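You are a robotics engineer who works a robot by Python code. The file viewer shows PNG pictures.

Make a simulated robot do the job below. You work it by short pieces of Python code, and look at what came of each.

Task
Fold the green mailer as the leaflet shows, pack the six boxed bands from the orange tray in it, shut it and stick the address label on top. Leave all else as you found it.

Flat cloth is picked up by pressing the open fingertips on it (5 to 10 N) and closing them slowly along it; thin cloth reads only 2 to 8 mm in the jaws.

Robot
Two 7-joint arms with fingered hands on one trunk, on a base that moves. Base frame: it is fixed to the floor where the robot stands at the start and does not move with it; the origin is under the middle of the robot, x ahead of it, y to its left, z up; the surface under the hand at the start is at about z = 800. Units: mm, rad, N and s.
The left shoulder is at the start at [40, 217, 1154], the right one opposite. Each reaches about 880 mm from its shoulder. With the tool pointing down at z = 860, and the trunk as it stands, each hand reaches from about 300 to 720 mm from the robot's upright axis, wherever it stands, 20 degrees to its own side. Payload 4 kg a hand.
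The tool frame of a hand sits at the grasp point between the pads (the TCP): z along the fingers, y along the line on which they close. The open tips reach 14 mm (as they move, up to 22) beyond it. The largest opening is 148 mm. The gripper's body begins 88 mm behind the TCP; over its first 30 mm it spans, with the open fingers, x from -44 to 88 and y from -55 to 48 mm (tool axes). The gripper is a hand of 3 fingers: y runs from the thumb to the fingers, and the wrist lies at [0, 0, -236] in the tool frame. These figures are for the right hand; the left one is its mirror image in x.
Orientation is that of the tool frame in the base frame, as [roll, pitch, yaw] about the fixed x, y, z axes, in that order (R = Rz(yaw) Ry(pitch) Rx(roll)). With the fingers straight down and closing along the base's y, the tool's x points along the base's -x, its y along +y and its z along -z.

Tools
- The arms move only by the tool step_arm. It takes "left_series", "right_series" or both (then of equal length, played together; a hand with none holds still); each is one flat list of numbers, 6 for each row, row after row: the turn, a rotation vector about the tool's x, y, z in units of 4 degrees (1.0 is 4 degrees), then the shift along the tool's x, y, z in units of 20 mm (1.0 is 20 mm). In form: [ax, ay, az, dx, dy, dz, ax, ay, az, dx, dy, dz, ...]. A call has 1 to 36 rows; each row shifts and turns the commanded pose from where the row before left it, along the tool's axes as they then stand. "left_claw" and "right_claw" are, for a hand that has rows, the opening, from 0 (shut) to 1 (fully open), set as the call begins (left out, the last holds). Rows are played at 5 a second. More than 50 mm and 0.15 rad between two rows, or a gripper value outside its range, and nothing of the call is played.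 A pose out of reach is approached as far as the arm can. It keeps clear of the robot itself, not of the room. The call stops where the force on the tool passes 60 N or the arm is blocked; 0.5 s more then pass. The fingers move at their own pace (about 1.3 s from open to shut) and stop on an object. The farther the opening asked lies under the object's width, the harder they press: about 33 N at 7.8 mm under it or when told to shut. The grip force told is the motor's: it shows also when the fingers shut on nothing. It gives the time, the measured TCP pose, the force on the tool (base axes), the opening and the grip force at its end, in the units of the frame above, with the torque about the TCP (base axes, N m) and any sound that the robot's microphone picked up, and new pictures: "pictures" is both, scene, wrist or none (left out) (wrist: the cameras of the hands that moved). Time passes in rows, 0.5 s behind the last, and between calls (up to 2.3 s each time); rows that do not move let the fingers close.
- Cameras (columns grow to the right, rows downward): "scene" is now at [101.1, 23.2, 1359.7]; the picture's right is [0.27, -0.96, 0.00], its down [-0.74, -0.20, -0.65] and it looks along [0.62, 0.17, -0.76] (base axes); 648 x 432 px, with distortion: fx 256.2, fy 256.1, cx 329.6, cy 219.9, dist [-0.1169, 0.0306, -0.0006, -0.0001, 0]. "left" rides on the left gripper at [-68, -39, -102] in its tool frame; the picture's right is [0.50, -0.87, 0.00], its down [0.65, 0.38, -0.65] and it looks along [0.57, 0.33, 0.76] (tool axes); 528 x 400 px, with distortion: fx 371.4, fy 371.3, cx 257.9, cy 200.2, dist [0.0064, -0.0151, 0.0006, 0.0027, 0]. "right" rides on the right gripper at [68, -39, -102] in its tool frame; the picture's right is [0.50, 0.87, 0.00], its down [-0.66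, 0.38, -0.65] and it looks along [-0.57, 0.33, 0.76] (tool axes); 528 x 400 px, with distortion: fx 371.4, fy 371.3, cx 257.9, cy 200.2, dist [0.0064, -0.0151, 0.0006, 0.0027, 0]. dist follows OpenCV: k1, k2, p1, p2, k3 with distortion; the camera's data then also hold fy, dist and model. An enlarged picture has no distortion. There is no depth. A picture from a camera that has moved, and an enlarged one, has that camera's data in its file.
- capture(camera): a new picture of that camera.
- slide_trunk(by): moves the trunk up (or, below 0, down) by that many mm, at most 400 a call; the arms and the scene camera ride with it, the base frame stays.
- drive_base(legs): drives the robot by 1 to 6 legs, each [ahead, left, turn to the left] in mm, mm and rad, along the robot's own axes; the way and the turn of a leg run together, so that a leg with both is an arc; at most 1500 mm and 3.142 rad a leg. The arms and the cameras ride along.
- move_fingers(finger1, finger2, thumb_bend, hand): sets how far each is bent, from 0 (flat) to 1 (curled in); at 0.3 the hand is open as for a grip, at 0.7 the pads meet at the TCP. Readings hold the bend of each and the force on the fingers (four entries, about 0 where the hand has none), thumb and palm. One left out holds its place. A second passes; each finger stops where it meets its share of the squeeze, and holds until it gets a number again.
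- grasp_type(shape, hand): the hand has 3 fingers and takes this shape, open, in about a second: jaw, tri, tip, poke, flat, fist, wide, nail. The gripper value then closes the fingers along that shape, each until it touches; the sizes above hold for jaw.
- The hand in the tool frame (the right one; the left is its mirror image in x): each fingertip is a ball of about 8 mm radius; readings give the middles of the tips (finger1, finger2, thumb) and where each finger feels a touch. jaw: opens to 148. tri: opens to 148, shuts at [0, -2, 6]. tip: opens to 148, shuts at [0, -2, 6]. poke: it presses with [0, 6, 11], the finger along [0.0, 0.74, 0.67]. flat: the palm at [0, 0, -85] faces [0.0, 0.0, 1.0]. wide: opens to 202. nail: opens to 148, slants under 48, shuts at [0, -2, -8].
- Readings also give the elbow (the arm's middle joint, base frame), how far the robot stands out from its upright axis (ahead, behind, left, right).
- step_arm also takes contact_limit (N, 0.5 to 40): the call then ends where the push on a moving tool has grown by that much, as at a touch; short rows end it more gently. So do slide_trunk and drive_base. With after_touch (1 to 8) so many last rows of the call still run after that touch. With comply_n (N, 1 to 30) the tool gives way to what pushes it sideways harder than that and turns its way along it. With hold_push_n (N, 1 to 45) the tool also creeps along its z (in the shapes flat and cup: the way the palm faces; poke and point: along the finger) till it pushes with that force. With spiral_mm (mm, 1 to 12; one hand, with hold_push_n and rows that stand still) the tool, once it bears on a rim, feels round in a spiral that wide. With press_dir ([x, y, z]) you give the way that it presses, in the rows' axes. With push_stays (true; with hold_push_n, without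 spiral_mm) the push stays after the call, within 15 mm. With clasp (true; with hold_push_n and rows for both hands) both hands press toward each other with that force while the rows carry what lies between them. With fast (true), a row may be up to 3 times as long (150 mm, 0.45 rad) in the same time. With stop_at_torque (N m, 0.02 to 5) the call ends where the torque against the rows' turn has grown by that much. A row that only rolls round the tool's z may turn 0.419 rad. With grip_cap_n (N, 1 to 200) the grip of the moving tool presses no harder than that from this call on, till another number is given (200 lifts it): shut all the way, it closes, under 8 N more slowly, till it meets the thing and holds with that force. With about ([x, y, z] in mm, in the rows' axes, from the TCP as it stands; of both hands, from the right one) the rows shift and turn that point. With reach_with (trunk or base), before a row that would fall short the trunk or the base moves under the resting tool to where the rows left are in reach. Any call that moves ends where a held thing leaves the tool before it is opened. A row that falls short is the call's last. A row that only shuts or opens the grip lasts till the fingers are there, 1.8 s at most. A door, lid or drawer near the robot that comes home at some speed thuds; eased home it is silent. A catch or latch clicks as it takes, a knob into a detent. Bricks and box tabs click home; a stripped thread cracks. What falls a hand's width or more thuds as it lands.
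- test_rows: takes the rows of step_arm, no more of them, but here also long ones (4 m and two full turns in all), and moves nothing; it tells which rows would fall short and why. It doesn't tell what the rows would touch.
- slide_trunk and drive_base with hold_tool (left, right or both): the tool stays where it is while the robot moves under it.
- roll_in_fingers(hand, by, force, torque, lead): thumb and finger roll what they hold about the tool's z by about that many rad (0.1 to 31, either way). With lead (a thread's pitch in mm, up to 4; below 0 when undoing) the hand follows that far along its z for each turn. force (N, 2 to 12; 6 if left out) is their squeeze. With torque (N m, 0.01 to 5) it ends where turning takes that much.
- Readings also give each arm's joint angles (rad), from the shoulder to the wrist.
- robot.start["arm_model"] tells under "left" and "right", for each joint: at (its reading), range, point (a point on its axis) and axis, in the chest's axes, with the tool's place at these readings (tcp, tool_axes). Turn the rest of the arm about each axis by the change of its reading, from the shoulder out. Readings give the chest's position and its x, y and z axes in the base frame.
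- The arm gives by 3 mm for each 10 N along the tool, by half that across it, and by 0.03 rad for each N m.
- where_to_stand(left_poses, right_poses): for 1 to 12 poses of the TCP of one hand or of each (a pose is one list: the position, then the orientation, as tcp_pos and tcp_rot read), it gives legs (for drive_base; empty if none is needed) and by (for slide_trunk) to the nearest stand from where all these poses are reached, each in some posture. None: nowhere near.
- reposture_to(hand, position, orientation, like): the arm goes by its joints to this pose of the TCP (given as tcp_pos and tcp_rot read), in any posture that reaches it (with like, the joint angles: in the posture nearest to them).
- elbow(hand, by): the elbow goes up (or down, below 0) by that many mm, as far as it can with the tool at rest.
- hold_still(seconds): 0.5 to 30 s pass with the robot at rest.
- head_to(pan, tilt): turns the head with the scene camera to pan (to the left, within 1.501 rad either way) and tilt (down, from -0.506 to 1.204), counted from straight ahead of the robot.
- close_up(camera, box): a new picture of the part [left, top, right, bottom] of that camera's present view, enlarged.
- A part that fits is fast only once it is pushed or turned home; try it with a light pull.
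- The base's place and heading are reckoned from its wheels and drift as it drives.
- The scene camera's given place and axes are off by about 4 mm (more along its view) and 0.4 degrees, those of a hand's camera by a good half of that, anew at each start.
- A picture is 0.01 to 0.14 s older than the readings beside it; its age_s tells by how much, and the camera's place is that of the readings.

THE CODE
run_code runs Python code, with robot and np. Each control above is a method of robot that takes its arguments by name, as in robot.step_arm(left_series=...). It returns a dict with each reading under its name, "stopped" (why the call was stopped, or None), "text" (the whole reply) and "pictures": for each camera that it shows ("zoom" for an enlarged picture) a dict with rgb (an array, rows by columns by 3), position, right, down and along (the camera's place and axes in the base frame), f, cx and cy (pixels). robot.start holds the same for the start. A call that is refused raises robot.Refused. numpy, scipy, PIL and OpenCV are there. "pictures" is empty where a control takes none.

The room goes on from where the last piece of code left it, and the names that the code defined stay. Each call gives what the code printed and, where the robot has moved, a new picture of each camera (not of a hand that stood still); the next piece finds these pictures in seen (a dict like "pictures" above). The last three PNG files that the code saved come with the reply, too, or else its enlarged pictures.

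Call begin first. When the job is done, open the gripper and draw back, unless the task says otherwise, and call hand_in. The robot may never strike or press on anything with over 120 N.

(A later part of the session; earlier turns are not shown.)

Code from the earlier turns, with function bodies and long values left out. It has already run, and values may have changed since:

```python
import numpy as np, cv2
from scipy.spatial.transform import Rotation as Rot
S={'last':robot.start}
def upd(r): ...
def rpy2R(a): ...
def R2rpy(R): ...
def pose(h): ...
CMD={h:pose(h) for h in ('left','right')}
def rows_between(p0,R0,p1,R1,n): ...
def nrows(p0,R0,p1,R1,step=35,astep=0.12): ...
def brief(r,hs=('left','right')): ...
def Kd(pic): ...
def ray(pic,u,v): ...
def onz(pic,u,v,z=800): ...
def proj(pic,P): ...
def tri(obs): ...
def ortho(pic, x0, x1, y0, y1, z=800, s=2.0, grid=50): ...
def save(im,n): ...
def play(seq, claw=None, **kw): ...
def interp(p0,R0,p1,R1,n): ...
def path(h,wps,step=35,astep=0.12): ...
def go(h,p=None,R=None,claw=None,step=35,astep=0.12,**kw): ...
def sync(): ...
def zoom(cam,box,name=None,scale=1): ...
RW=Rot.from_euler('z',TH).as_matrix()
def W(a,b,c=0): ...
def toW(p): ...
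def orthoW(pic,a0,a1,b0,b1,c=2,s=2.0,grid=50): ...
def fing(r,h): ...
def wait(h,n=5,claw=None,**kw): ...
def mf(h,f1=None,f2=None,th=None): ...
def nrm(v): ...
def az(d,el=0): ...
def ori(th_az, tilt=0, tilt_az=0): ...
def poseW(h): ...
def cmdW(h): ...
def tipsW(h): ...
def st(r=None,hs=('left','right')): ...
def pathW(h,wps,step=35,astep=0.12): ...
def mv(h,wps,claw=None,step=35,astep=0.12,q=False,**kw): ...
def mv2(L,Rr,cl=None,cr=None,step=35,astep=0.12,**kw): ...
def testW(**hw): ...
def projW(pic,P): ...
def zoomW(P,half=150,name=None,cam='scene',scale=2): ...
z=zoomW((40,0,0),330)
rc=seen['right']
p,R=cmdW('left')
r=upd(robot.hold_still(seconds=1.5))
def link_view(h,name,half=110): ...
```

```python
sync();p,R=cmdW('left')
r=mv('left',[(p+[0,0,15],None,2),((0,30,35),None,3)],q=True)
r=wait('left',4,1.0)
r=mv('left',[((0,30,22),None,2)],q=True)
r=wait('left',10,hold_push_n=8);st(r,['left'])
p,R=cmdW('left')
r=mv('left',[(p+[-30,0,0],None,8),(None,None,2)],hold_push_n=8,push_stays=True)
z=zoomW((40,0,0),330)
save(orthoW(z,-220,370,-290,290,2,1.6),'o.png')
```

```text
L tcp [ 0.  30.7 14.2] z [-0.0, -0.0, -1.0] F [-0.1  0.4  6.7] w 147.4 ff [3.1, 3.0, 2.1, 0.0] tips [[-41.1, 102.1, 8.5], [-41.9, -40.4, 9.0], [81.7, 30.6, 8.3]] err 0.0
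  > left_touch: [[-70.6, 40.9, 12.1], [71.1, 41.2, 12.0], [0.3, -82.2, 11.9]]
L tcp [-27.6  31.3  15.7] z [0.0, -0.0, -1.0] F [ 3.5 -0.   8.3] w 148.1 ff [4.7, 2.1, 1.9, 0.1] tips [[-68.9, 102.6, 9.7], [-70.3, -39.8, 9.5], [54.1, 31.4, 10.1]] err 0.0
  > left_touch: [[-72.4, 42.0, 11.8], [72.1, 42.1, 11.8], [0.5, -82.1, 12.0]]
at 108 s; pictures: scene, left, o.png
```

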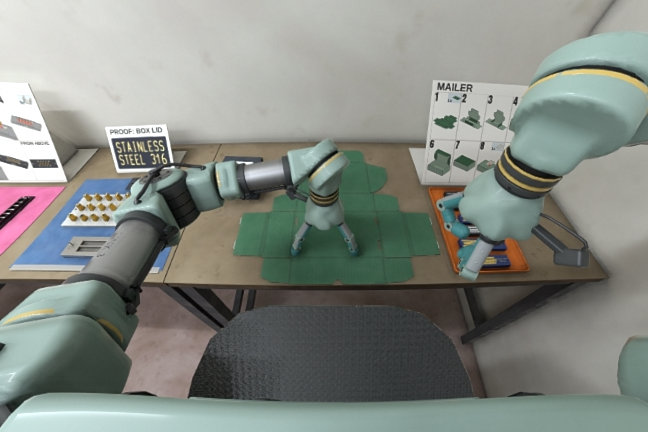

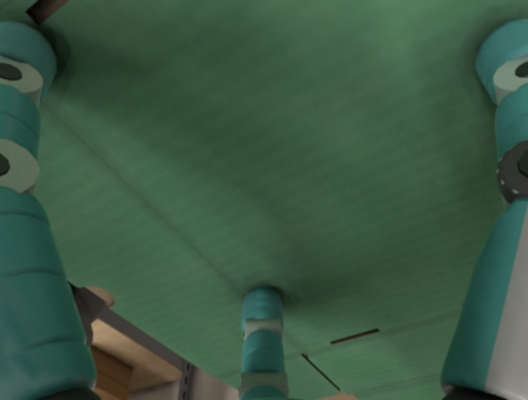

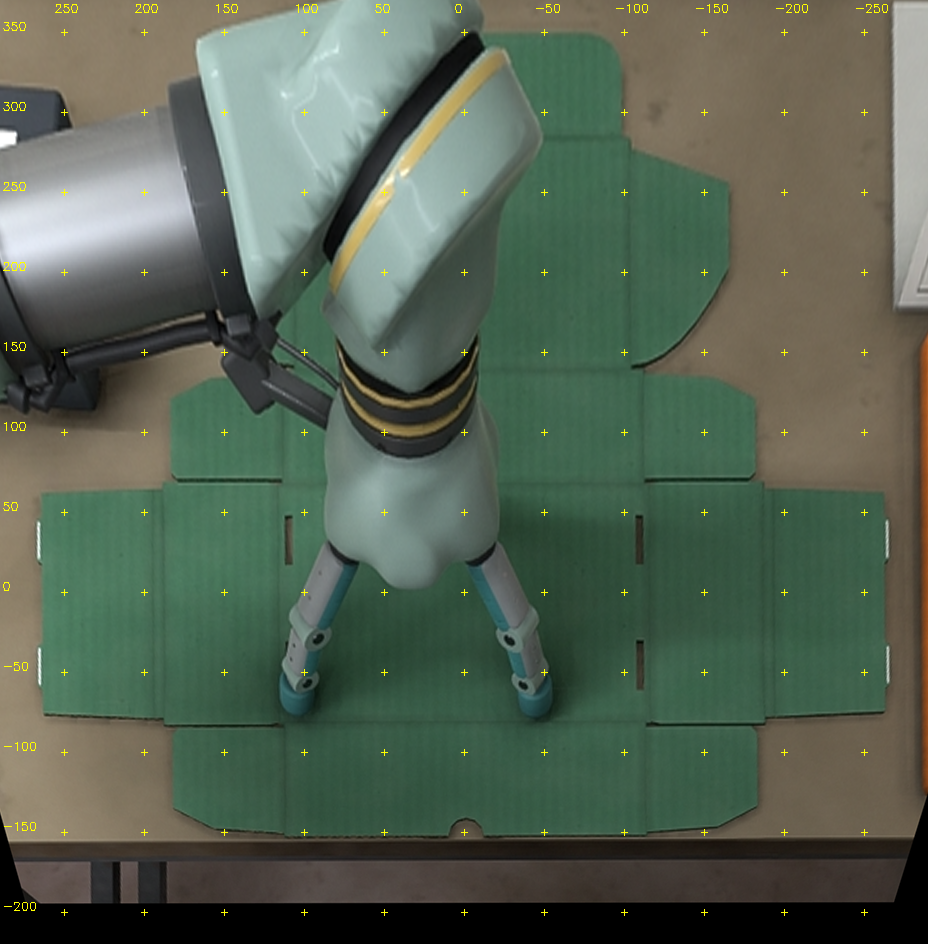

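```python
r=upd(robot.grasp_type(shape='jaw',hand='right'));r=upd(robot.hold_still(seconds=1))
r=upd(robot.grasp_type(shape='nail',hand='right'))
CMD['right']=pose('right')
testW(right=[((0,-190,120),ori(-90)),((0,-190,10),None)])
r=mv('right',[((0,-190,120),ori(-90)),((0,-190,25),None)],claw=0.3)
r=wait('right',3)
CMD['right']=pose('right')
r=mv('right',[((0,-190,-3),None,14)],contact_limit=2)
r=wait('right',6,hold_push_n=3);st(r)
print(r['right_fingertips'],r.get('right_touch'))
zoomW((0,-190,20),110,'a.png')
```

```text
every row is in reach
R tcp [  -0.6 -188.4   26.3] z [-0.0, 0.0, -1.0] F [ 0.4  0.3 -0.1] w 43.0 ff [0.0, 0.0, 0.1, 0.0] tips [[-25.6, -174.4, 34.4], [25.6, -174.2, 33.9], [0.4, -218.6, 34.8]] err 2.1
  > left_touch: [[-72.0, 42.3, 11.2], [71.3, 41.3, 11.7], [0.3, -80.8, 13.3]]
R tcp [  -0.3 -190.4    2.7] z [-0.0, 0.0, -1.0] F [ 0.7 -0.1  1.8] w 43.4 ff [1.0, 0.4, 0.1, 0.0] tips [[-26.4, -175.3, 11.3], [25.8, -176.3, 10.4], [0.6, -220.6, 11.3]] err 0.0
STOPPED stopped in row 13 (right hand): the force on the tool changed by as much as was asked; the commanded pose now lies on the row's line, as far along as the tool got
  > left_touch: [[-71.3, 41.2, 11.2], [71.1, 41.0, 12.1], [-0.2, -81.0, 12.6]]
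  > right_touch: [[22.3, 11.8, -0.1], [-21.8, 13.2, -0.1], -]
L tcp [-29.5  30.8  15.2] z [0.0, -0.0, -1.0] F [ 1.  -0.2  8. ] w 147.4 ff [3.9, 2.5, 2.3, 0.0] tips [[-70.6, 102.3, 9.4], [-71.0, -40.7, 9.2], [51.6, 30.5, 9.4]] err 1.9
R tcp [  -0.4 -190.5    2.8] z [-0.0, 0.0, -1.0] F [ 0.2 -0.5  2.9] w 43.6 ff [1.8, 1.6, 0.1, 0.0] tips [[-26.6, -175.4, 11.4], [25.7, -176.4, 10.5], [0.5, -220.7, 11.4]] err 0.0
  > left_touch: [[-70.4, 40.5, 11.8], [71.1, 41.1, 12.2], [-0.1, -81.6, 13.8]]
  > right_touch: [[22.3, 14.2, -0.2], [-23.9, 12.6, 1.0], -]
[[26.2, 15.1, -8.5], [-26.1, 14.2, -7.7], [-0.9, -30.2, -8.6]] [[22.3, 14.2, -0.2], [-23.9, 12.6, 1.0], None]
at 120 s; pictures: scene, right, a.png
```

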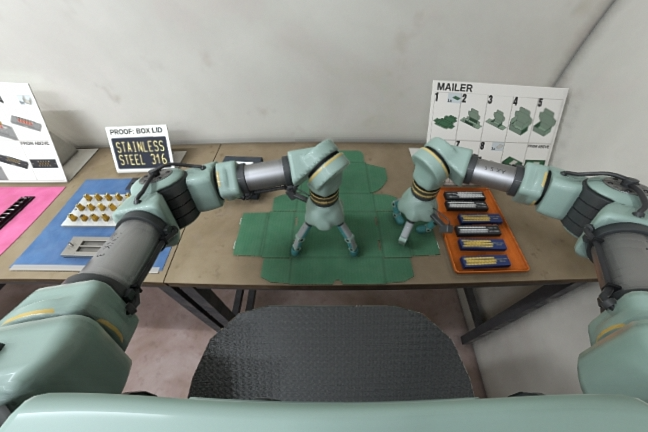

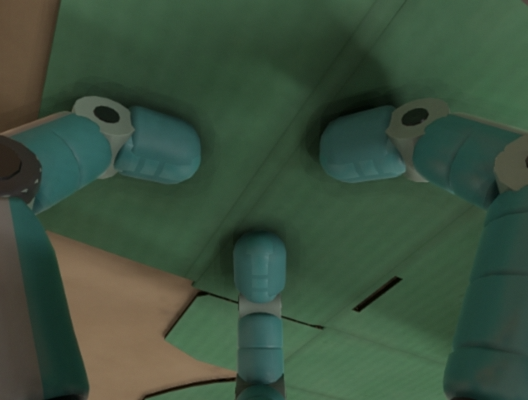

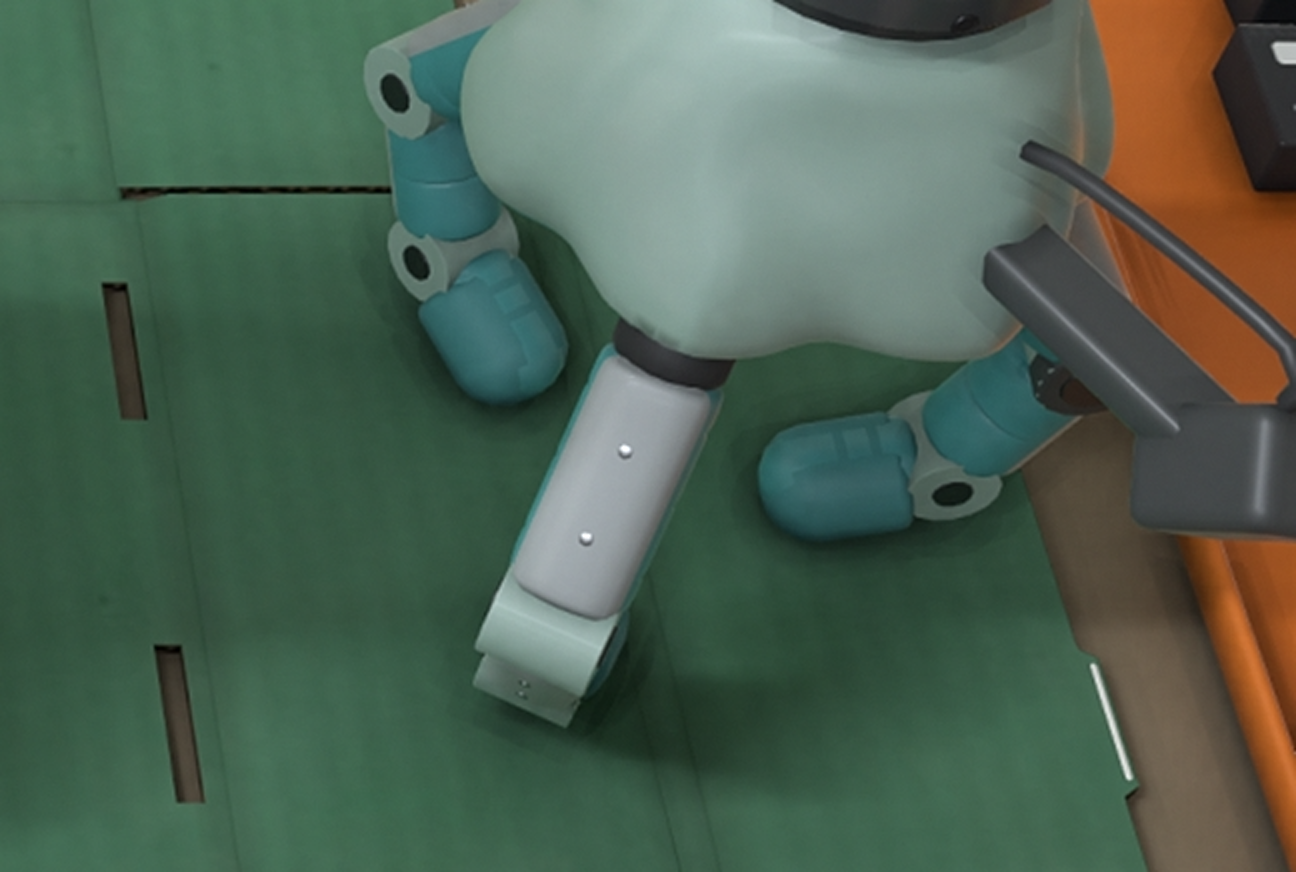

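```python
CMD['right']=pose('right')
r=mv('right',[((0,-190,40),None),((0,-215,80),None)],q=True)
CMD['left']=pose('left')
r=wait('left',8,hold_push_n=20);st(r,['left'])
p,R=cmdW('left')
r=mv('left',[(p+[-25,0,0],None,8),(None,None,2)],hold_push_n=20)
r=wait('left',6,hold_push_n=6,push_stays=True)
z=zoomW((40,0,0),330)
save(orthoW(z,-220,370,-290,290,2,1.6),'o.png')
```

```text
L tcp [-29.9  30.8  13.9] z [0.0, -0.0, -1.0] F [ 0.6  0.5 17.8] w 146.4 ff [8.1, 6.0, 4.7, 0.1] tips [[-70.0, 101.8, 7.8], [-71.2, -39.6, 8.9], [51.3, 30.3, 7.4]] err 0.0
  > left_touch: [[-74.6, 43.1, 11.1], [74.1, 42.9, 10.9], [0.2, -85.7, 11.3]]
L tcp [-51.   30.   14.8] z [0.01, 0.0, -1.0] F [ 7.4 -0.1 20. ] w 147.9 ff [11.0, 6.7, 3.7, 0.0] tips [[-92.3, 101.4, 8.7], [-92.9, -41.4, 9.8], [30.2, 29.3, 8.6]] err 0.0
  > left_touch: [[-74.8, 42.8, 11.7], [74.2, 44.1, 10.9], [-0.4, -82.6, 11.5]]
at 127 s; pictures: scene, right, left, o.png
```

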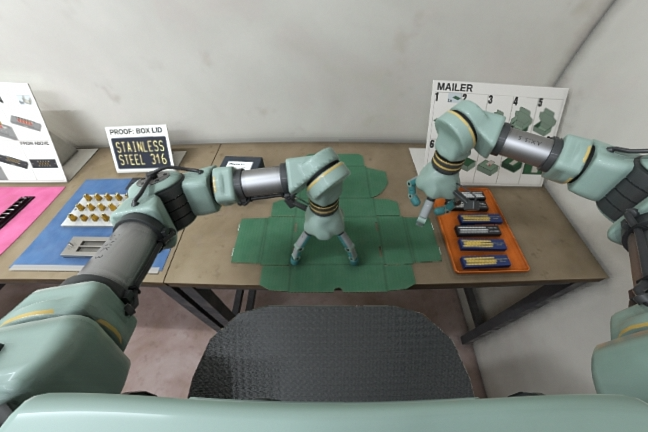

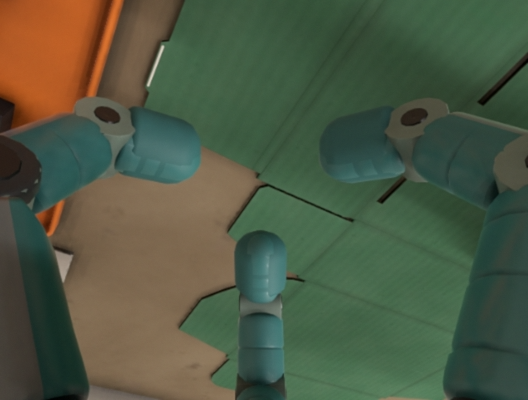

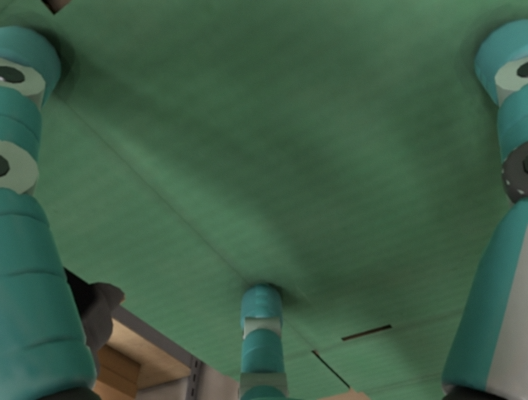

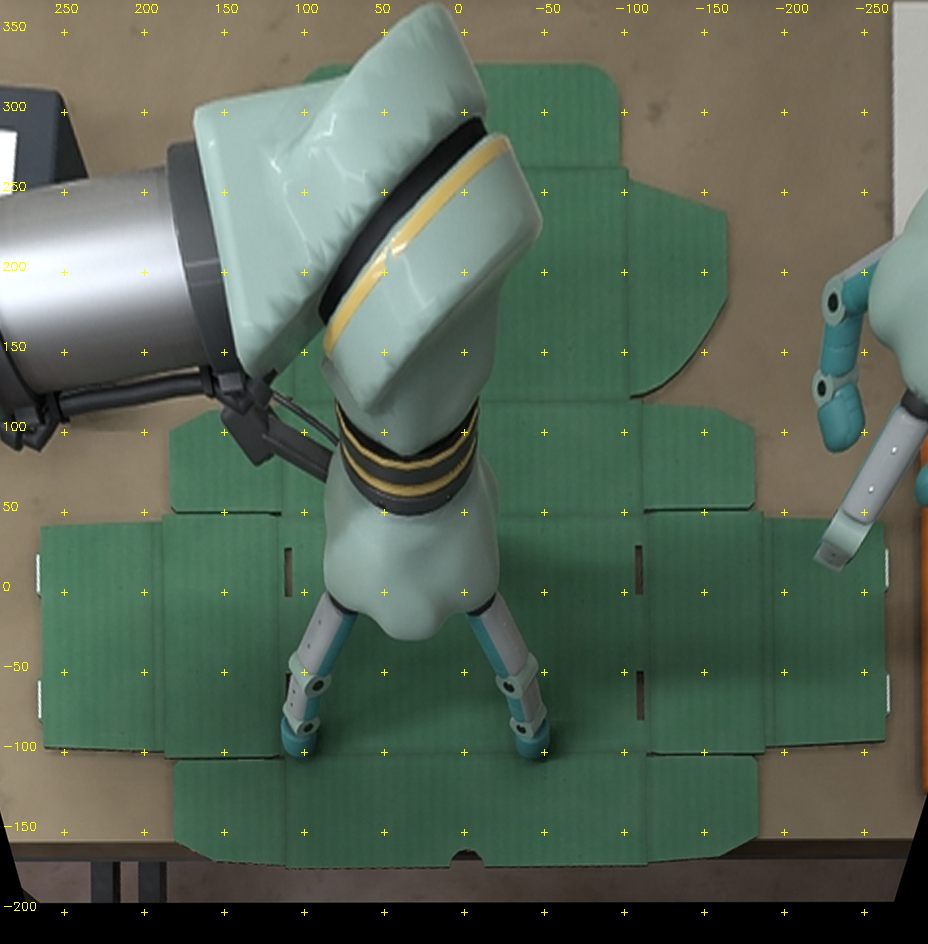

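```python
CMD['left']=pose('left');p,R=cmdW('left')
r=mv('left',[(p+[0,0,20],None,2),((-5,62,35),None,3)],q=True)
r=wait('left',4,0.45)
r=mv('left',[((-5,62,20),None,2)],q=True)
r=wait('left',10,hold_push_n=10,push_stays=True);st(r,['left'])
CMD['right']=pose('right')
r=mv('right',[((-60,-215,130),None)],claw=1.0,q=True)
r=upd(robot.grasp_type(shape='poke',hand='right'));r=upd(robot.hold_still(seconds=1));fing(r,'right')
print([l for l in r['text'].split('\n') if 'allow' in l], r['right_joint angles'])
Rh=ori(205,25,25)
testW(right=[((-100,-200,130),ori(0)),(None,ori(100)),(None,ori(205)),((-190,-80,60),Rh),((-190,-80,-12),None),((-165,-65,-12),None),((-110,-65,55),None),((-80,-65,50),None)])
```

```text
L tcp [-5.7 62.1 18.6] z [-0.0, 0.0, -1.0] F [-0.8  0.3  8.9] w 66.3 ff [5.2, 5.4, 0.0, 0.0] tips [[-26.4, 98.3, 12.7], [-26.4, 27.2, 12.8], [34.6, 62.2, 12.7]] err 0.0
  > left_touch: [[-35.5, 19.0, 15.0], [36.3, 18.7, 14.8], -]
poke [0.78, 0.78, 0.9] [[15.6, 9.4, -33.6], [-16.2, 10.3, -33.8], [0.3, 0.1, 5.4]] 0.1
[] [1.585, 0.869, -1.543, 2.026, -2.185, 1.953, 2.094]
right hand would fall short: row 4, 5, 6, 7 (row 4: joint 4 at its end (1 is at the shoulder); short by 78.0 mm and 0.209 rad; another posture of the arm reaches the last pose; with reach_with the robot looks for a place from which the rows are in reach)
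at 138 s; pictures: scene, right, left
```

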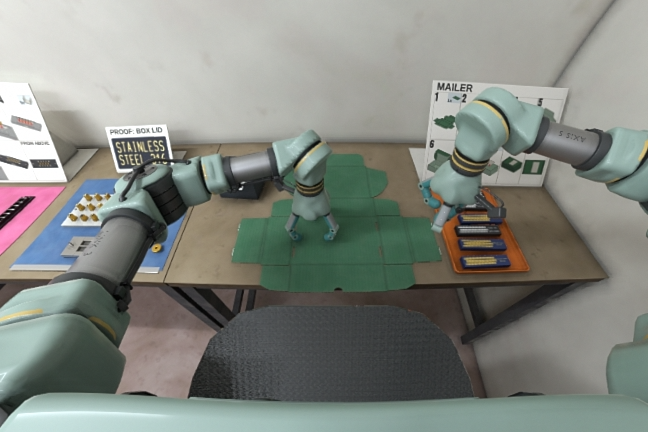

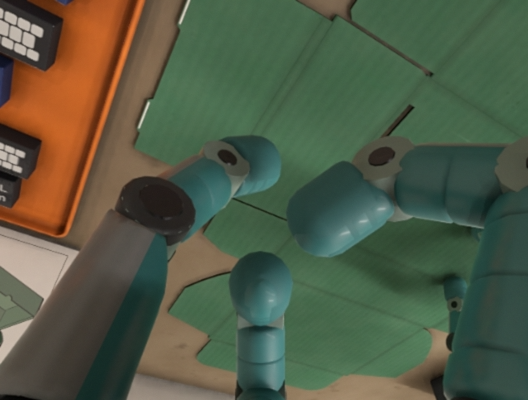

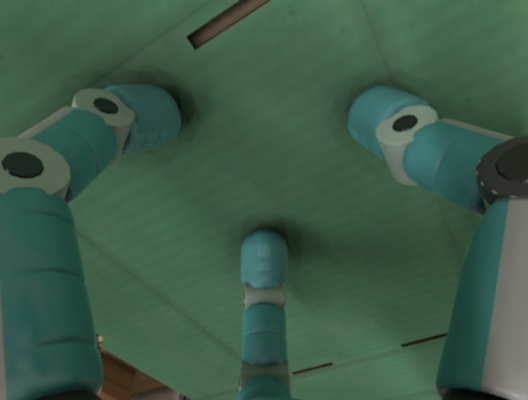

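```python
r=upd(robot.slide_trunk(by=140,hold_tool='both'));st(r)
r=upd(robot.hold_still(seconds=0.5));st(r);sync()
Rh=ori(205,22,25)
testW(right=[((-100,-200,130),ori(0)),(None,ori(100)),(None,ori(205)),((-190,-80,60),Rh),((-190,-80,-12),None),((-165,-65,-12),None),((-110,-65,55),None),((-80,-65,50),None)])
r=upd(robot.head_to(pan=0.0,tilt=1.0))
```

```text
L tcp [-5.2 62.8 18.7] z [-0.0, -0.0, -1.0] F [-0.9  0.1 11. ] w 66.4 ff [5.2, 5.4, 0.1, 0.1] tips [[-25.8, 99.6, 12.7], [-25.9, 26.7, 12.8], [35.1, 63.1, 12.8]] err 0.9
R tcp [ -59.6 -217.2  129.2] z [-0.0, 0.0, -1.0] F [-0.1 -0.7 -0.1] w 0.1 ff [0.0, 0.1, 0.0, 0.0] tips [[-75.1, -207.8, 162.8], [-43.3, -206.9, 163.0], [-59.9, -217.1, 123.8]] err 2.4
  > left_touch: [[-37.2, 20.2, 15.6], [35.7, 21.4, 14.6], -]
L tcp [-5.1 62.8 18.6] z [-0.0, -0.0, -1.0] F [-0.5  0.3 10.3] w 66.5 ff [6.2, 3.8, 0.0, 0.0] tips [[-25.7, 99.6, 12.6], [-25.8, 26.7, 12.7], [35.2, 63.1, 12.7]] err 0.9
R tcp [ -59.5 -217.2  129.6] z [-0.0, 0.0, -1.0] F [-0.7 -0.3 -0.3] w 0.1 ff [0.1, 0.0, 0.1, 0.1] tips [[-75.0, -207.9, 163.3], [-43.2, -207.0, 163.4], [-59.8, -217.1, 124.2]] err 2.3
  > left_touch: [[-36.6, 19.5, 14.8], [35.7, 19.4, 14.9], -]
right hand would fall short: row 4, 5, 6, 7, 8 (row 4: joint 5 at its end (1 is at the shoulder); short by 56.0 mm and 0.14 rad; another posture of the arm reaches the last pose; with reach_with the robot looks for a place from which the rows are in reach)
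at 142 s; pictures: scene
```

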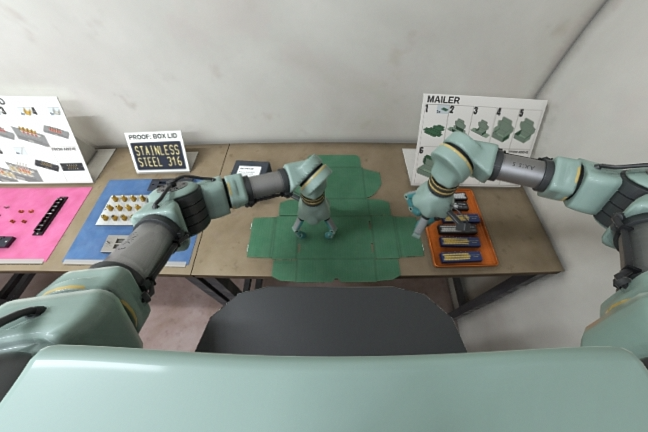

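```python
from scipy.optimize import least_squares
AM=robot.start['arm_model']
def chest():
    r=S['last'];A=np.array(r['chest axes']).T
    U,_,Vt=np.linalg.svd(A);return np.array(r['chest position']),U@Vt
def fk(h,q,pts=False):
    m=AM[h];R=np.eye(3);t=np.zeros(3);P=[]
    for i in range(7):
        c=np.array(m['point'][i]);ax=nrm(m['axis'][i]);P.append(R@c+t)
        Ri=Rot.from_rotvec(ax*(q[i]-m['at'][i])).as_matrix()
        t=t+R@(c-Ri@c);R=R@Ri
    cp,cR=chest();T=np.array(m['tool_axes']).T
    p=toW(cp+cR@(R@np.array(m['tcp'])+t));Rr=RW.T@cR@R@T
    if pts: return p,Rr,np.array([toW(cp+cR@x) for x in P])
    return p,Rr
def ik(h,p,R,q0,w=0.02,elb=None):
    rg=np.array(AM[h]['range']);q0=np.clip(q0,rg[:,0]+.02,rg[:,1]-.02)
    def f(q):
        pp,RR,P=fk(h,q,True)
        e=np.r_[(pp-p)/100,Rot.from_matrix(R.T@RR).as_rotvec()*3,w*(q-q0)]
        if elb is not None: e=np.r_[e,(P[3,2]-elb)/1000]
        return e
    s=least_squares(f,q0,bounds=(rg[:,0]+.01,rg[:,1]-.01))
    return s.x,np.linalg.norm(s.fun[:6])*100
def Q(h): return np.array(S['last'][h+'_joint angles'])
for h in ('left','right'): print(fk(h,Q(h))[0],poseW(h)[0],np.round(Q(h),2).tolist(),toW(S['last'][h+'_elbow']))
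rng=np.random.default_rng(0)
def sols(h,p,R,n=12,elb=None):
    rg=np.array(AM[h]['range']);out=[]
    for i in range(n):
        q0=Q(h).copy();q0[4:]=rng.uniform(rg[4:,0],rg[4:,1])
        q,e=ik(h,np.array(p,float),R,q0,0.003,elb)
        if e<2 and not any(np.abs(q-o).max()<0.5 for o in out): out.append(q)
    for q in out: print(np.round(q,2).tolist(),'elbow',fk(h,q,True)[2][3])
    return out
print('hook');sols('right',(-170,-70,-12),Rh,elb=350)
print('down');sols('right',(0,-100,20),ori(-90),elb=350)
print('down L');sols('left',(0,100,20),ori(0),elb=350)
```

```text
[-9.2 59.5 22. ] [-5.2 62.8 18.5] [1.04, 0.25, -1.5, 1.36, -2.57, 1.68, 0.62] [-145.   299.6  315.3]
[ -62.7 -218.3  133.3] [ -59.4 -217.3  129.9] [1.29, 0.84, -1.61, 1.95, -2.35, 1.69, 2.19] [-204.9 -451.4  421.7]
hook
[1.2, 0.4, -2.32, 2.14, 0.69, -1.4, 2.23] elbow [-147.7 -324.2  349.9]
down
[1.15, 0.41, -1.67, 1.42, -2.37, 1.5, 2.23] elbow [-145.6 -319.   350.1]
[1.15, 0.41, -1.67, 1.42, 1.65, -1.5, -0.04] elbow [-145.6 -319.   350.1]
down L
[1.15, 0.33, -1.68, 1.38, -2.36, 1.5, 0.68] elbow [-139.3  323.   350. ]
[1.15, 0.33, -1.68, 1.38, 1.65, -1.5, -1.59] elbow [-139.3  323.   350. ]
[0.65, 0.14, -0.72, 1.37, 2.85, 2.25, -0.13] elbow [-223.3  262.3  220.5]
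[0.49, -0.39, 0.14, 1.37, 1.87, 2.31, -0.91] elbow [-274.5   96.4  211.8]
at 142 s; pictures: none, as the robot has not moved
```

```python
sync();p,R=cmdW('left')
r=mv2([(p+[0,0,60],None,3),((-80,270,260),None)],[((-80,-300,260),None)])
def repost(h,p,R,like):
    q,e=ik(h,np.array(p,float),R,np.array(like),0.01)
    print(h,np.round(q,2).tolist(),e)
    r=upd(robot.reposture_to(hand=h,position=[float(x) for x in W(*p)],orientation=[float(x) for x in R2rpy(RW@R)],like=[float(x) for x in q]))
    r=upd(robot.hold_still(seconds=0.5));CMD[h]=pose(h);st(r,[h]);print(np.round(Q(h),2).tolist(),toW(r[h+'_elbow']))
q=Q('right');print(np.round(q,2).tolist());q[4:]=[1.65,-q[5],0]
repost('right',(-80,-300,260),ori(-90),q)
```

```text
L tcp [-81.8 269.8 254.9] z [-0.0, -0.0, -1.0] F [0.  0.2 0.2] w 66.2 ff [0.0, 0.0, 0.0, 0.1] tips [[-102.6, 304.7, 249.7], [-102.7, 233.8, 249.0], [-41.5, 269.9, 249.1]] err 5.4
R tcp [ -79.2 -296.4  259.5] z [-0.0, -0.0, -1.0] F [ 0.1 -0.   0.8] w 0.1 ff [0.0, 0.0, 0.0, 0.0] tips [[-94.7, -287.0, 293.1], [-62.9, -286.1, 293.2], [-79.5, -296.3, 254.1]] err 3.7
[1.57, 1.09, -1.56, 2.06, -2.19, 1.92, 1.92]
right [1.59, 1.09, -1.6, 2.04, 2.19, -1.9, -0.0] 0.002799153207066018
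R tcp [ -79.8 -299.3  259.8] z [0.0, -0.0, -1.0] F [-0.1 -0.   0.2] w 0.1 ff [0.0, 0.0, 0.0, 0.1] tips [[-95.5, -289.8, 293.3], [-63.7, -288.9, 293.6], [-80.1, -299.2, 254.4]] err 0.0
[1.62, 1.1, -1.61, 2.07, 2.19, -1.9, 0.0] [-271.3 -510.6  501.3]
at 153 s; pictures: scene, right, left
```

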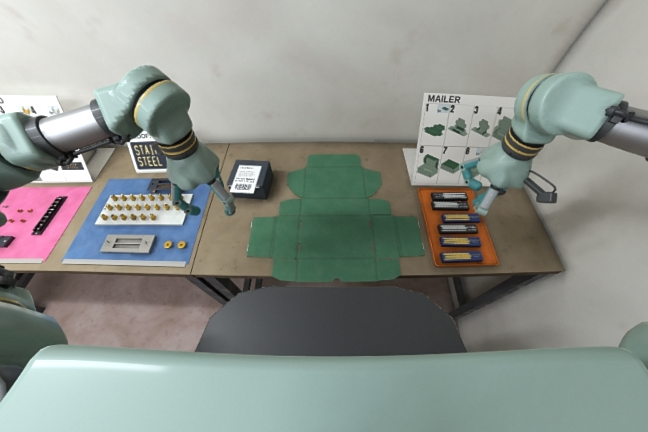

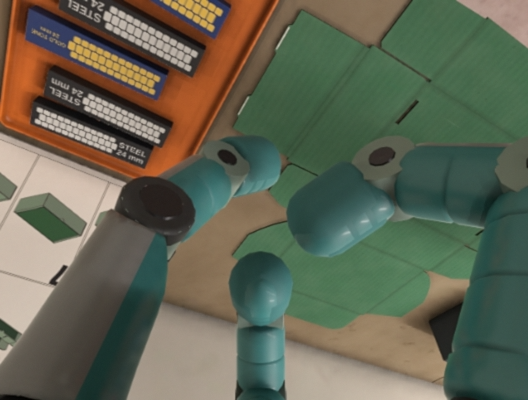

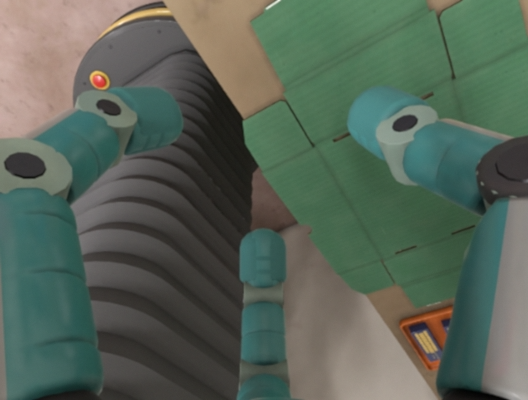

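```python
q=Q('left');q[4:]=[2.19,-q[5],-1.5]
repost('left',(-80,270,260),ori(0),q)
def rs(h):
    # resync in free air
    r=upd(robot.hold_still(seconds=0.5));CMD[h]=pose(h)
r=mv('left',[((-5,62,150),None),((-5,62,30),None)],q=True);rs('left')
r=mv('left',[((-5,62,20),ori(0),2)],q=True)
r=wait('left',10,hold_push_n=10,push_stays=True);st(r,['left'])
rs('right')
Rh=ori(205,22,25)
testW(right=[((-190,-120,80),Rh),((-190,-80,-12),None),((-165,-65,-12),None),((-110,-65,55),None),((-80,-65,50),None)])
```

```text
left [1.51, 0.94, -1.48, 2.08, 2.22, -1.99, -1.35] 0.000996932671015199
L tcp [-80.2 270.3 260.8] z [0.0, -0.0, -1.0] F [0.1 0.  0.2] w 66.2 ff [0.1, 0.1, 0.0, 0.0] tips [[-101.1, 305.1, 255.6], [-100.9, 234.2, 254.8], [-39.9, 270.6, 255.1]] err 0.0
[1.54, 0.94, -1.51, 2.1, 2.21, -1.97, -1.34] [-223.7  513.2  486.4]
L tcp [-4.1 62.7 18.6] z [-0.01, 0.0, -1.0] F [-1.7  0.8  9.1] w 66.5 ff [6.1, 4.4, 0.0, 0.0] tips [[-25.0, 98.3, 12.9], [-25.2, 27.5, 12.4], [36.2, 62.9, 12.6]] err 0.0
  > left_touch: [[-36.8, 19.3, 14.8], [36.9, 18.7, 15.0], -]
every row is in reach
at 167 s; pictures: scene, left
```

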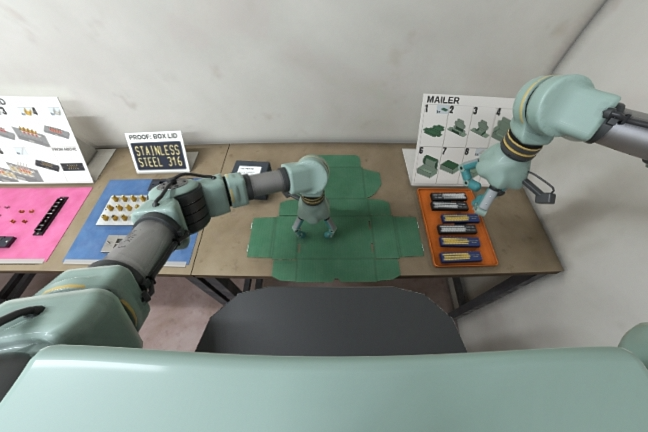

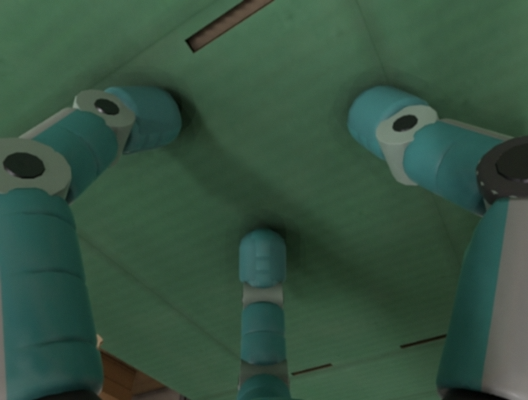

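```python
TIP=np.array([0.3,0.3,5.5])
def at(P,R,tip=None,n=None):
    tip=TIP if tip is None else np.array(tip,float)
    w=(np.array(P,float)-R@tip,R)
    return w if n is None else w+(n,)
r=mv('right',[at((-200,-120,80),Rh),at((-195,-72,-14),Rh)]);rs('right')
def fw(th,r_=60,off=9,b=-60,ha=-101.5):
    t=np.radians(th);return (ha-r_*np.cos(t)-off*np.sin(t),b,1+r_*np.sin(t)-off*np.cos(t))
r=mv('right',[at(fw(-6,63),Rh,n=4)])
for th in (10,20,30,45):
    r=mv('right',[at(fw(th),Rh,n=3),at(fw(th),Rh,n=3)]);print(th,r.get('right_touch'))
zoomW((-80,0,30),220,'a.png')
```

```text
R tcp [-170.8 -160.8  124.4] z [0.25, 0.16, -0.95] F [0.1 0.5 0.3] w 0.1 ff [0.1, 0.0, 0.0, 0.1] tips [[-182.3, -148.5, 158.7], [-161.4, -172.5, 160.3], [-169.6, -159.7, 119.3]] err 161.7
  > left_touch: [[-35.8, 19.1, 14.7], [37.2, 21.6, 14.7], [0.3, -43.8, 14.5]]
  > right hand out of reach, approached as far as the arm can: row 8 (row 8: joint 4 at its end (1 is at the shoulder); short by 8.0 mm and 0.035 rad)
R tcp [-167.   -63.5   -1.8] z [0.35, 0.16, -0.92] F [-4.  -9.9 22.4] w 0.1 ff [0.1, 0.1, 23.0, 0.0] tips [[-177.5, -51.2, 32.8], [-163.5, -79.8, 33.3], [-155.3, -58.1, 9.6]] err 8.3
  > left_touch: [[-34.7, 22.0, 15.3], [36.4, 20.8, 15.7], -]
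  > right_touch: [-, -, [2.4, 9.2, -1.7]]
R tcp [-158.6  -58.    15. ] z [0.36, 0.17, -0.92] F [ 8.3  1.5 19. ] w 0.1 ff [0.1, 0.1, 20.4, 0.0] tips [[-169.5, -45.8, 49.5], [-155.5, -74.3, 50.1], [-155.7, -56.6, 10.0]] err 9.9
  > left_touch: [[-36.9, 20.4, 14.8], [37.2, 20.7, 14.5], -]
  > right_touch: [-, -, [-0.5, 1.0, 14.3]]
10 [None, None, [-0.5, 1.0, 14.3]]
R tcp [-160.8  -58.6   22.6] z [0.35, 0.17, -0.92] F [ 4.7  2.4 12.6] w 0.1 ff [0.0, 0.1, 11.5, 0.0] tips [[-171.3, -46.4, 57.3], [-157.2, -74.9, 57.7], [-163.2, -59.9, 11.2]] err 5.7
  > left_touch: [[-36.6, 20.7, 15.1], [36.4, 19.2, 15.2], -]
  > right_touch: [-, -, [0.4, -5.9, 18.1]]
20 [None, None, [0.4, -5.9, 18.1]]
R tcp [-161.3  -61.9   27.2] z [0.34, 0.16, -0.93] F [-0.   0.  -0.5] w 0.1 ff [0.0, 0.0, 0.0, 0.1] tips [[-171.4, -49.5, 61.9], [-157.3, -77.9, 62.4], [-159.8, -61.9, 21.4]] err 1.8
  > left_touch: [[-36.8, 20.3, 15.3], [35.9, 19.0, 15.5], -]
30 None
R tcp [-154.   -62.1   40.7] z [0.34, 0.16, -0.93] F [ 0.   0.2 -0.2] w 0.1 ff [0.0, 0.1, 0.1, 0.0] tips [[-164.1, -49.7, 75.4], [-149.9, -78.1, 75.9], [-152.5, -61.5, 35.1]] err 2.3
  > left_touch: [[-36.3, 19.4, 14.9], [35.9, 19.9, 15.3], -]
45 None
at 179 s; pictures: scene, right, a.png
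```

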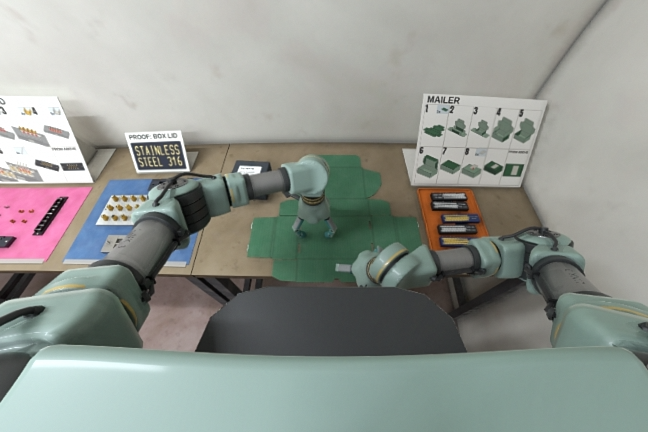

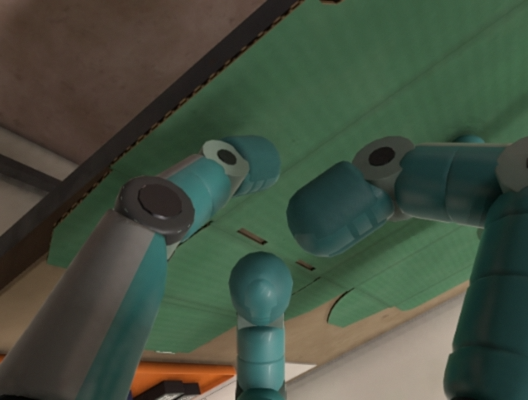

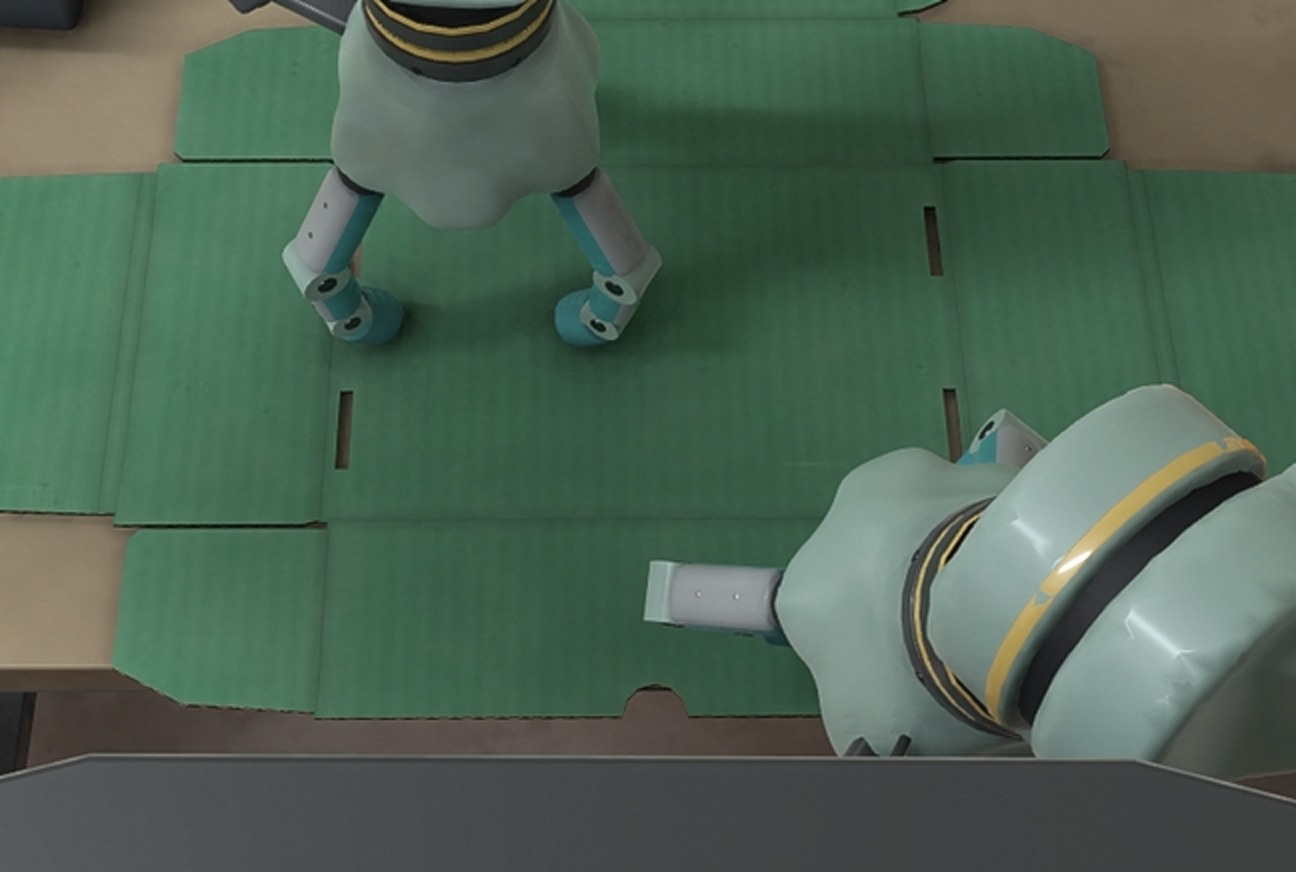

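```python
class Halt(Exception): pass
_play=play
def play(seq,claw=None,ok=False,**kw):
    n=max(len(v) for v in seq.values());res=None
    for s0 in range(0,n,36):
        part={h:(list(v)+[v[-1]]*(n-len(v)))[s0:s0+36] for h,v in seq.items()}
        res=_play(part,claw,**kw)
        if 'out of reach' in res['text']:
            for h in seq: CMD[h]=pose(h)
            st(res);raise Halt('short')
        if res.get('stopped'):
            if not ok and not kw.get('contact_limit'): st(res);raise Halt('stopped')
            break
    return res
rs('right')
r=mv('right',[at((-195,-72,25),Rh),at((-195,-72,-15),Rh)]);rs('right')
r=mv('right',[at(fw(-8,63),Rh,n=4)],contact_limit=6)
print(r.get('right_touch'))
```

```text
L tcp [-3.4 62.1 17.7] z [-0.0, -0.0, -1.0] F [ 0.4 -0.2  9.1] w 66.9 ff [4.3, 4.6, 0.1, 0.0] tips [[-24.0, 98.8, 11.7], [-25.0, 26.0, 12.3], [36.9, 62.3, 11.8]] err 1.3
R tcp [-197.3  -72.8   -2.5] z [0.34, 0.16, -0.93] F [-0.8 -0.4 -0.3] w 0.1 ff [0.0, 0.1, 0.1, 0.1] tips [[-207.4, -60.2, 32.1], [-193.2, -88.6, 32.8], [-195.9, -72.2, -8.1]] err 0.0
  > left_touch: [[-35.9, 19.9, 15.9], [36.0, 20.4, 15.7], -]
  > right hand out of reach, approached as far as the arm can: row 4 (row 4: the arm would meet the robot's body; short by 6.0 mm and 0.0 rad)
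Traceback (most recent call last):
  File "code24", line 17, in <module>
    r=mv('right',[at((-195,-72,25),Rh),at((-195,-72,-15),Rh)]);rs('right')
  File "code12", line 25, in mv
    r=play({h:pathW(h,wps,step,astep)},{h:claw},**kw)
  File "code24", line 11, in play
    st(res);raise Halt('short')
            ^^^^^^^^^^^^^^^^^^^
Halt: short
at 181 s; pictures: scene, right
```

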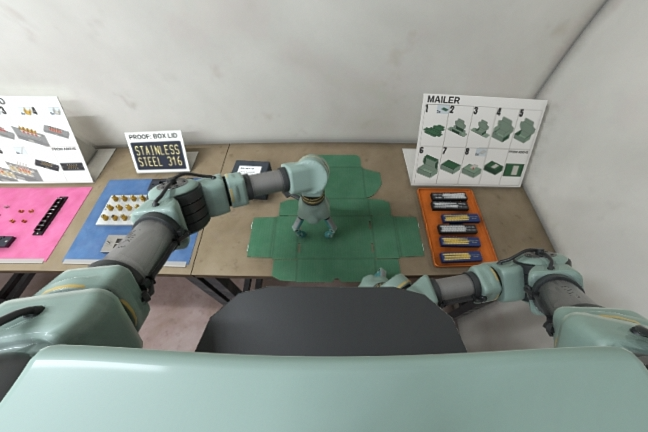

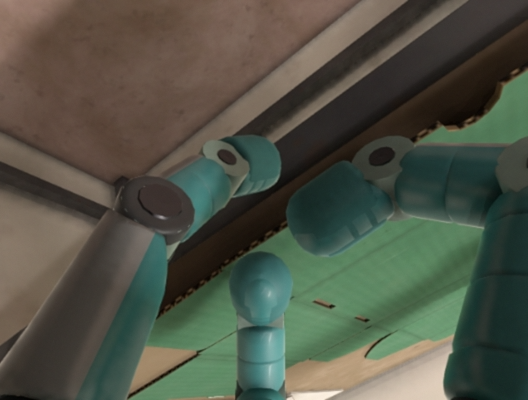

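```python
rs('right')
r=mv('right',[at((-186,-68,-10),Rh,n=2),at((-180,-66,-16),Rh,n=2),at((-165,-60,-16),Rh,n=4)],contact_limit=5)
print(r.get('right_touch'))
if not r['stopped']:
  for th in (0,10,20,30,45):
    r=mv('right',[at(fw(th),Rh,n=3),at(fw(th),Rh,n=3)]);print(th,r.get('right_touch'))
zoomW((-80,0,30),220,'a.png')
```

```text
R tcp [-168.6  -61.5  -11.5] z [0.34, 0.16, -0.93] F [-0.5  0.1 -0.2] w 0.1 ff [0.1, 0.1, 0.0, 0.0] tips [[-178.6, -49.0, 23.2], [-164.6, -77.6, 23.6], [-167.1, -60.9, -17.1]] err 1.7
  > left_touch: [[-37.7, 19.9, 14.3], [35.8, 20.1, 15.0], -]
None
R tcp [-164.6  -61.5   -3.3] z [0.34, 0.16, -0.93] F [-0.3 -0.3 -0.6] w 0.1 ff [0.0, 0.0, 0.8, 0.0] tips [[-174.6, -49.0, 31.4], [-160.6, -77.6, 31.8], [-164.0, -60.2, -9.7]] err 1.2
  > left_touch: [[-35.4, 19.6, 15.2], [36.4, 20.2, 14.9], -]
  > right_touch: [-, -, [-0.8, -5.2, -7.7]]
0 [None, None, [-0.8, -5.2, -7.7]]
R tcp [-164.9  -60.6    5. ] z [0.34, 0.16, -0.93] F [ 0.2 -0.4 -2.4] w 0.1 ff [0.0, 0.0, 2.2, 0.0] tips [[-175.0, -48.1, 39.7], [-161.0, -76.6, 40.2], [-162.5, -59.1, -0.6]] err 2.7
  > left_touch: [[-35.3, 19.9, 15.1], [35.6, 20.5, 14.8], -]
  > right_touch: [-, -, [-0.9, -4.1, -6.0]]
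10 [None, None, [-0.9, -4.1, -6.0]]
R tcp [-163.7  -60.7   17.4] z [0.34, 0.16, -0.93] F [ 0.5 -0.  -3.8] w 0.1 ff [0.0, 0.0, 3.4, 0.0] tips [[-173.7, -48.3, 52.1], [-159.7, -76.8, 52.5], [-161.3, -59.3, 11.8]] err 1.1
  > left_touch: [[-35.9, 19.7, 15.0], [36.2, 19.8, 14.8], -]
  > right_touch: [-, -, [-1.5, -3.0, -4.7]]
20 [None, None, [-1.5, -3.0, -4.7]]
R tcp [-160.3  -61.8   25.4] z [0.34, 0.16, -0.93] F [-0.8 -1.5 -4.1] w 0.1 ff [0.1, 0.0, 4.1, 0.2] tips [[-170.3, -49.3, 60.1], [-156.3, -77.9, 60.5], [-157.9, -60.3, 19.8]] err 2.9
  > left_touch: [[-34.6, 22.3, 16.9], [34.0, 22.6, 15.6], -]
  > right_touch: [-, -, [-0.1, 0.6, -2.4]]
30 [None, None, [-0.1, 0.6, -2.4]]
R tcp [-154.2  -62.2   41.1] z [0.33, 0.16, -0.93] F [-2.3 -1.6 -4.3] w 0.1 ff [0.1, 0.0, 4.8, 0.0] tips [[-164.1, -49.9, 75.9], [-150.1, -78.4, 76.2], [-151.9, -60.8, 35.5]] err 2.4
  > left_touch: [[-33.1, 24.5, 14.4], [34.2, 24.1, 15.5], -]
  > right_touch: [-, -, [-1.0, 1.9, 1.1]]
45 [None, None, [-1.0, 1.9, 1.1]]
at 191 s; pictures: scene, right, left, a.png
```

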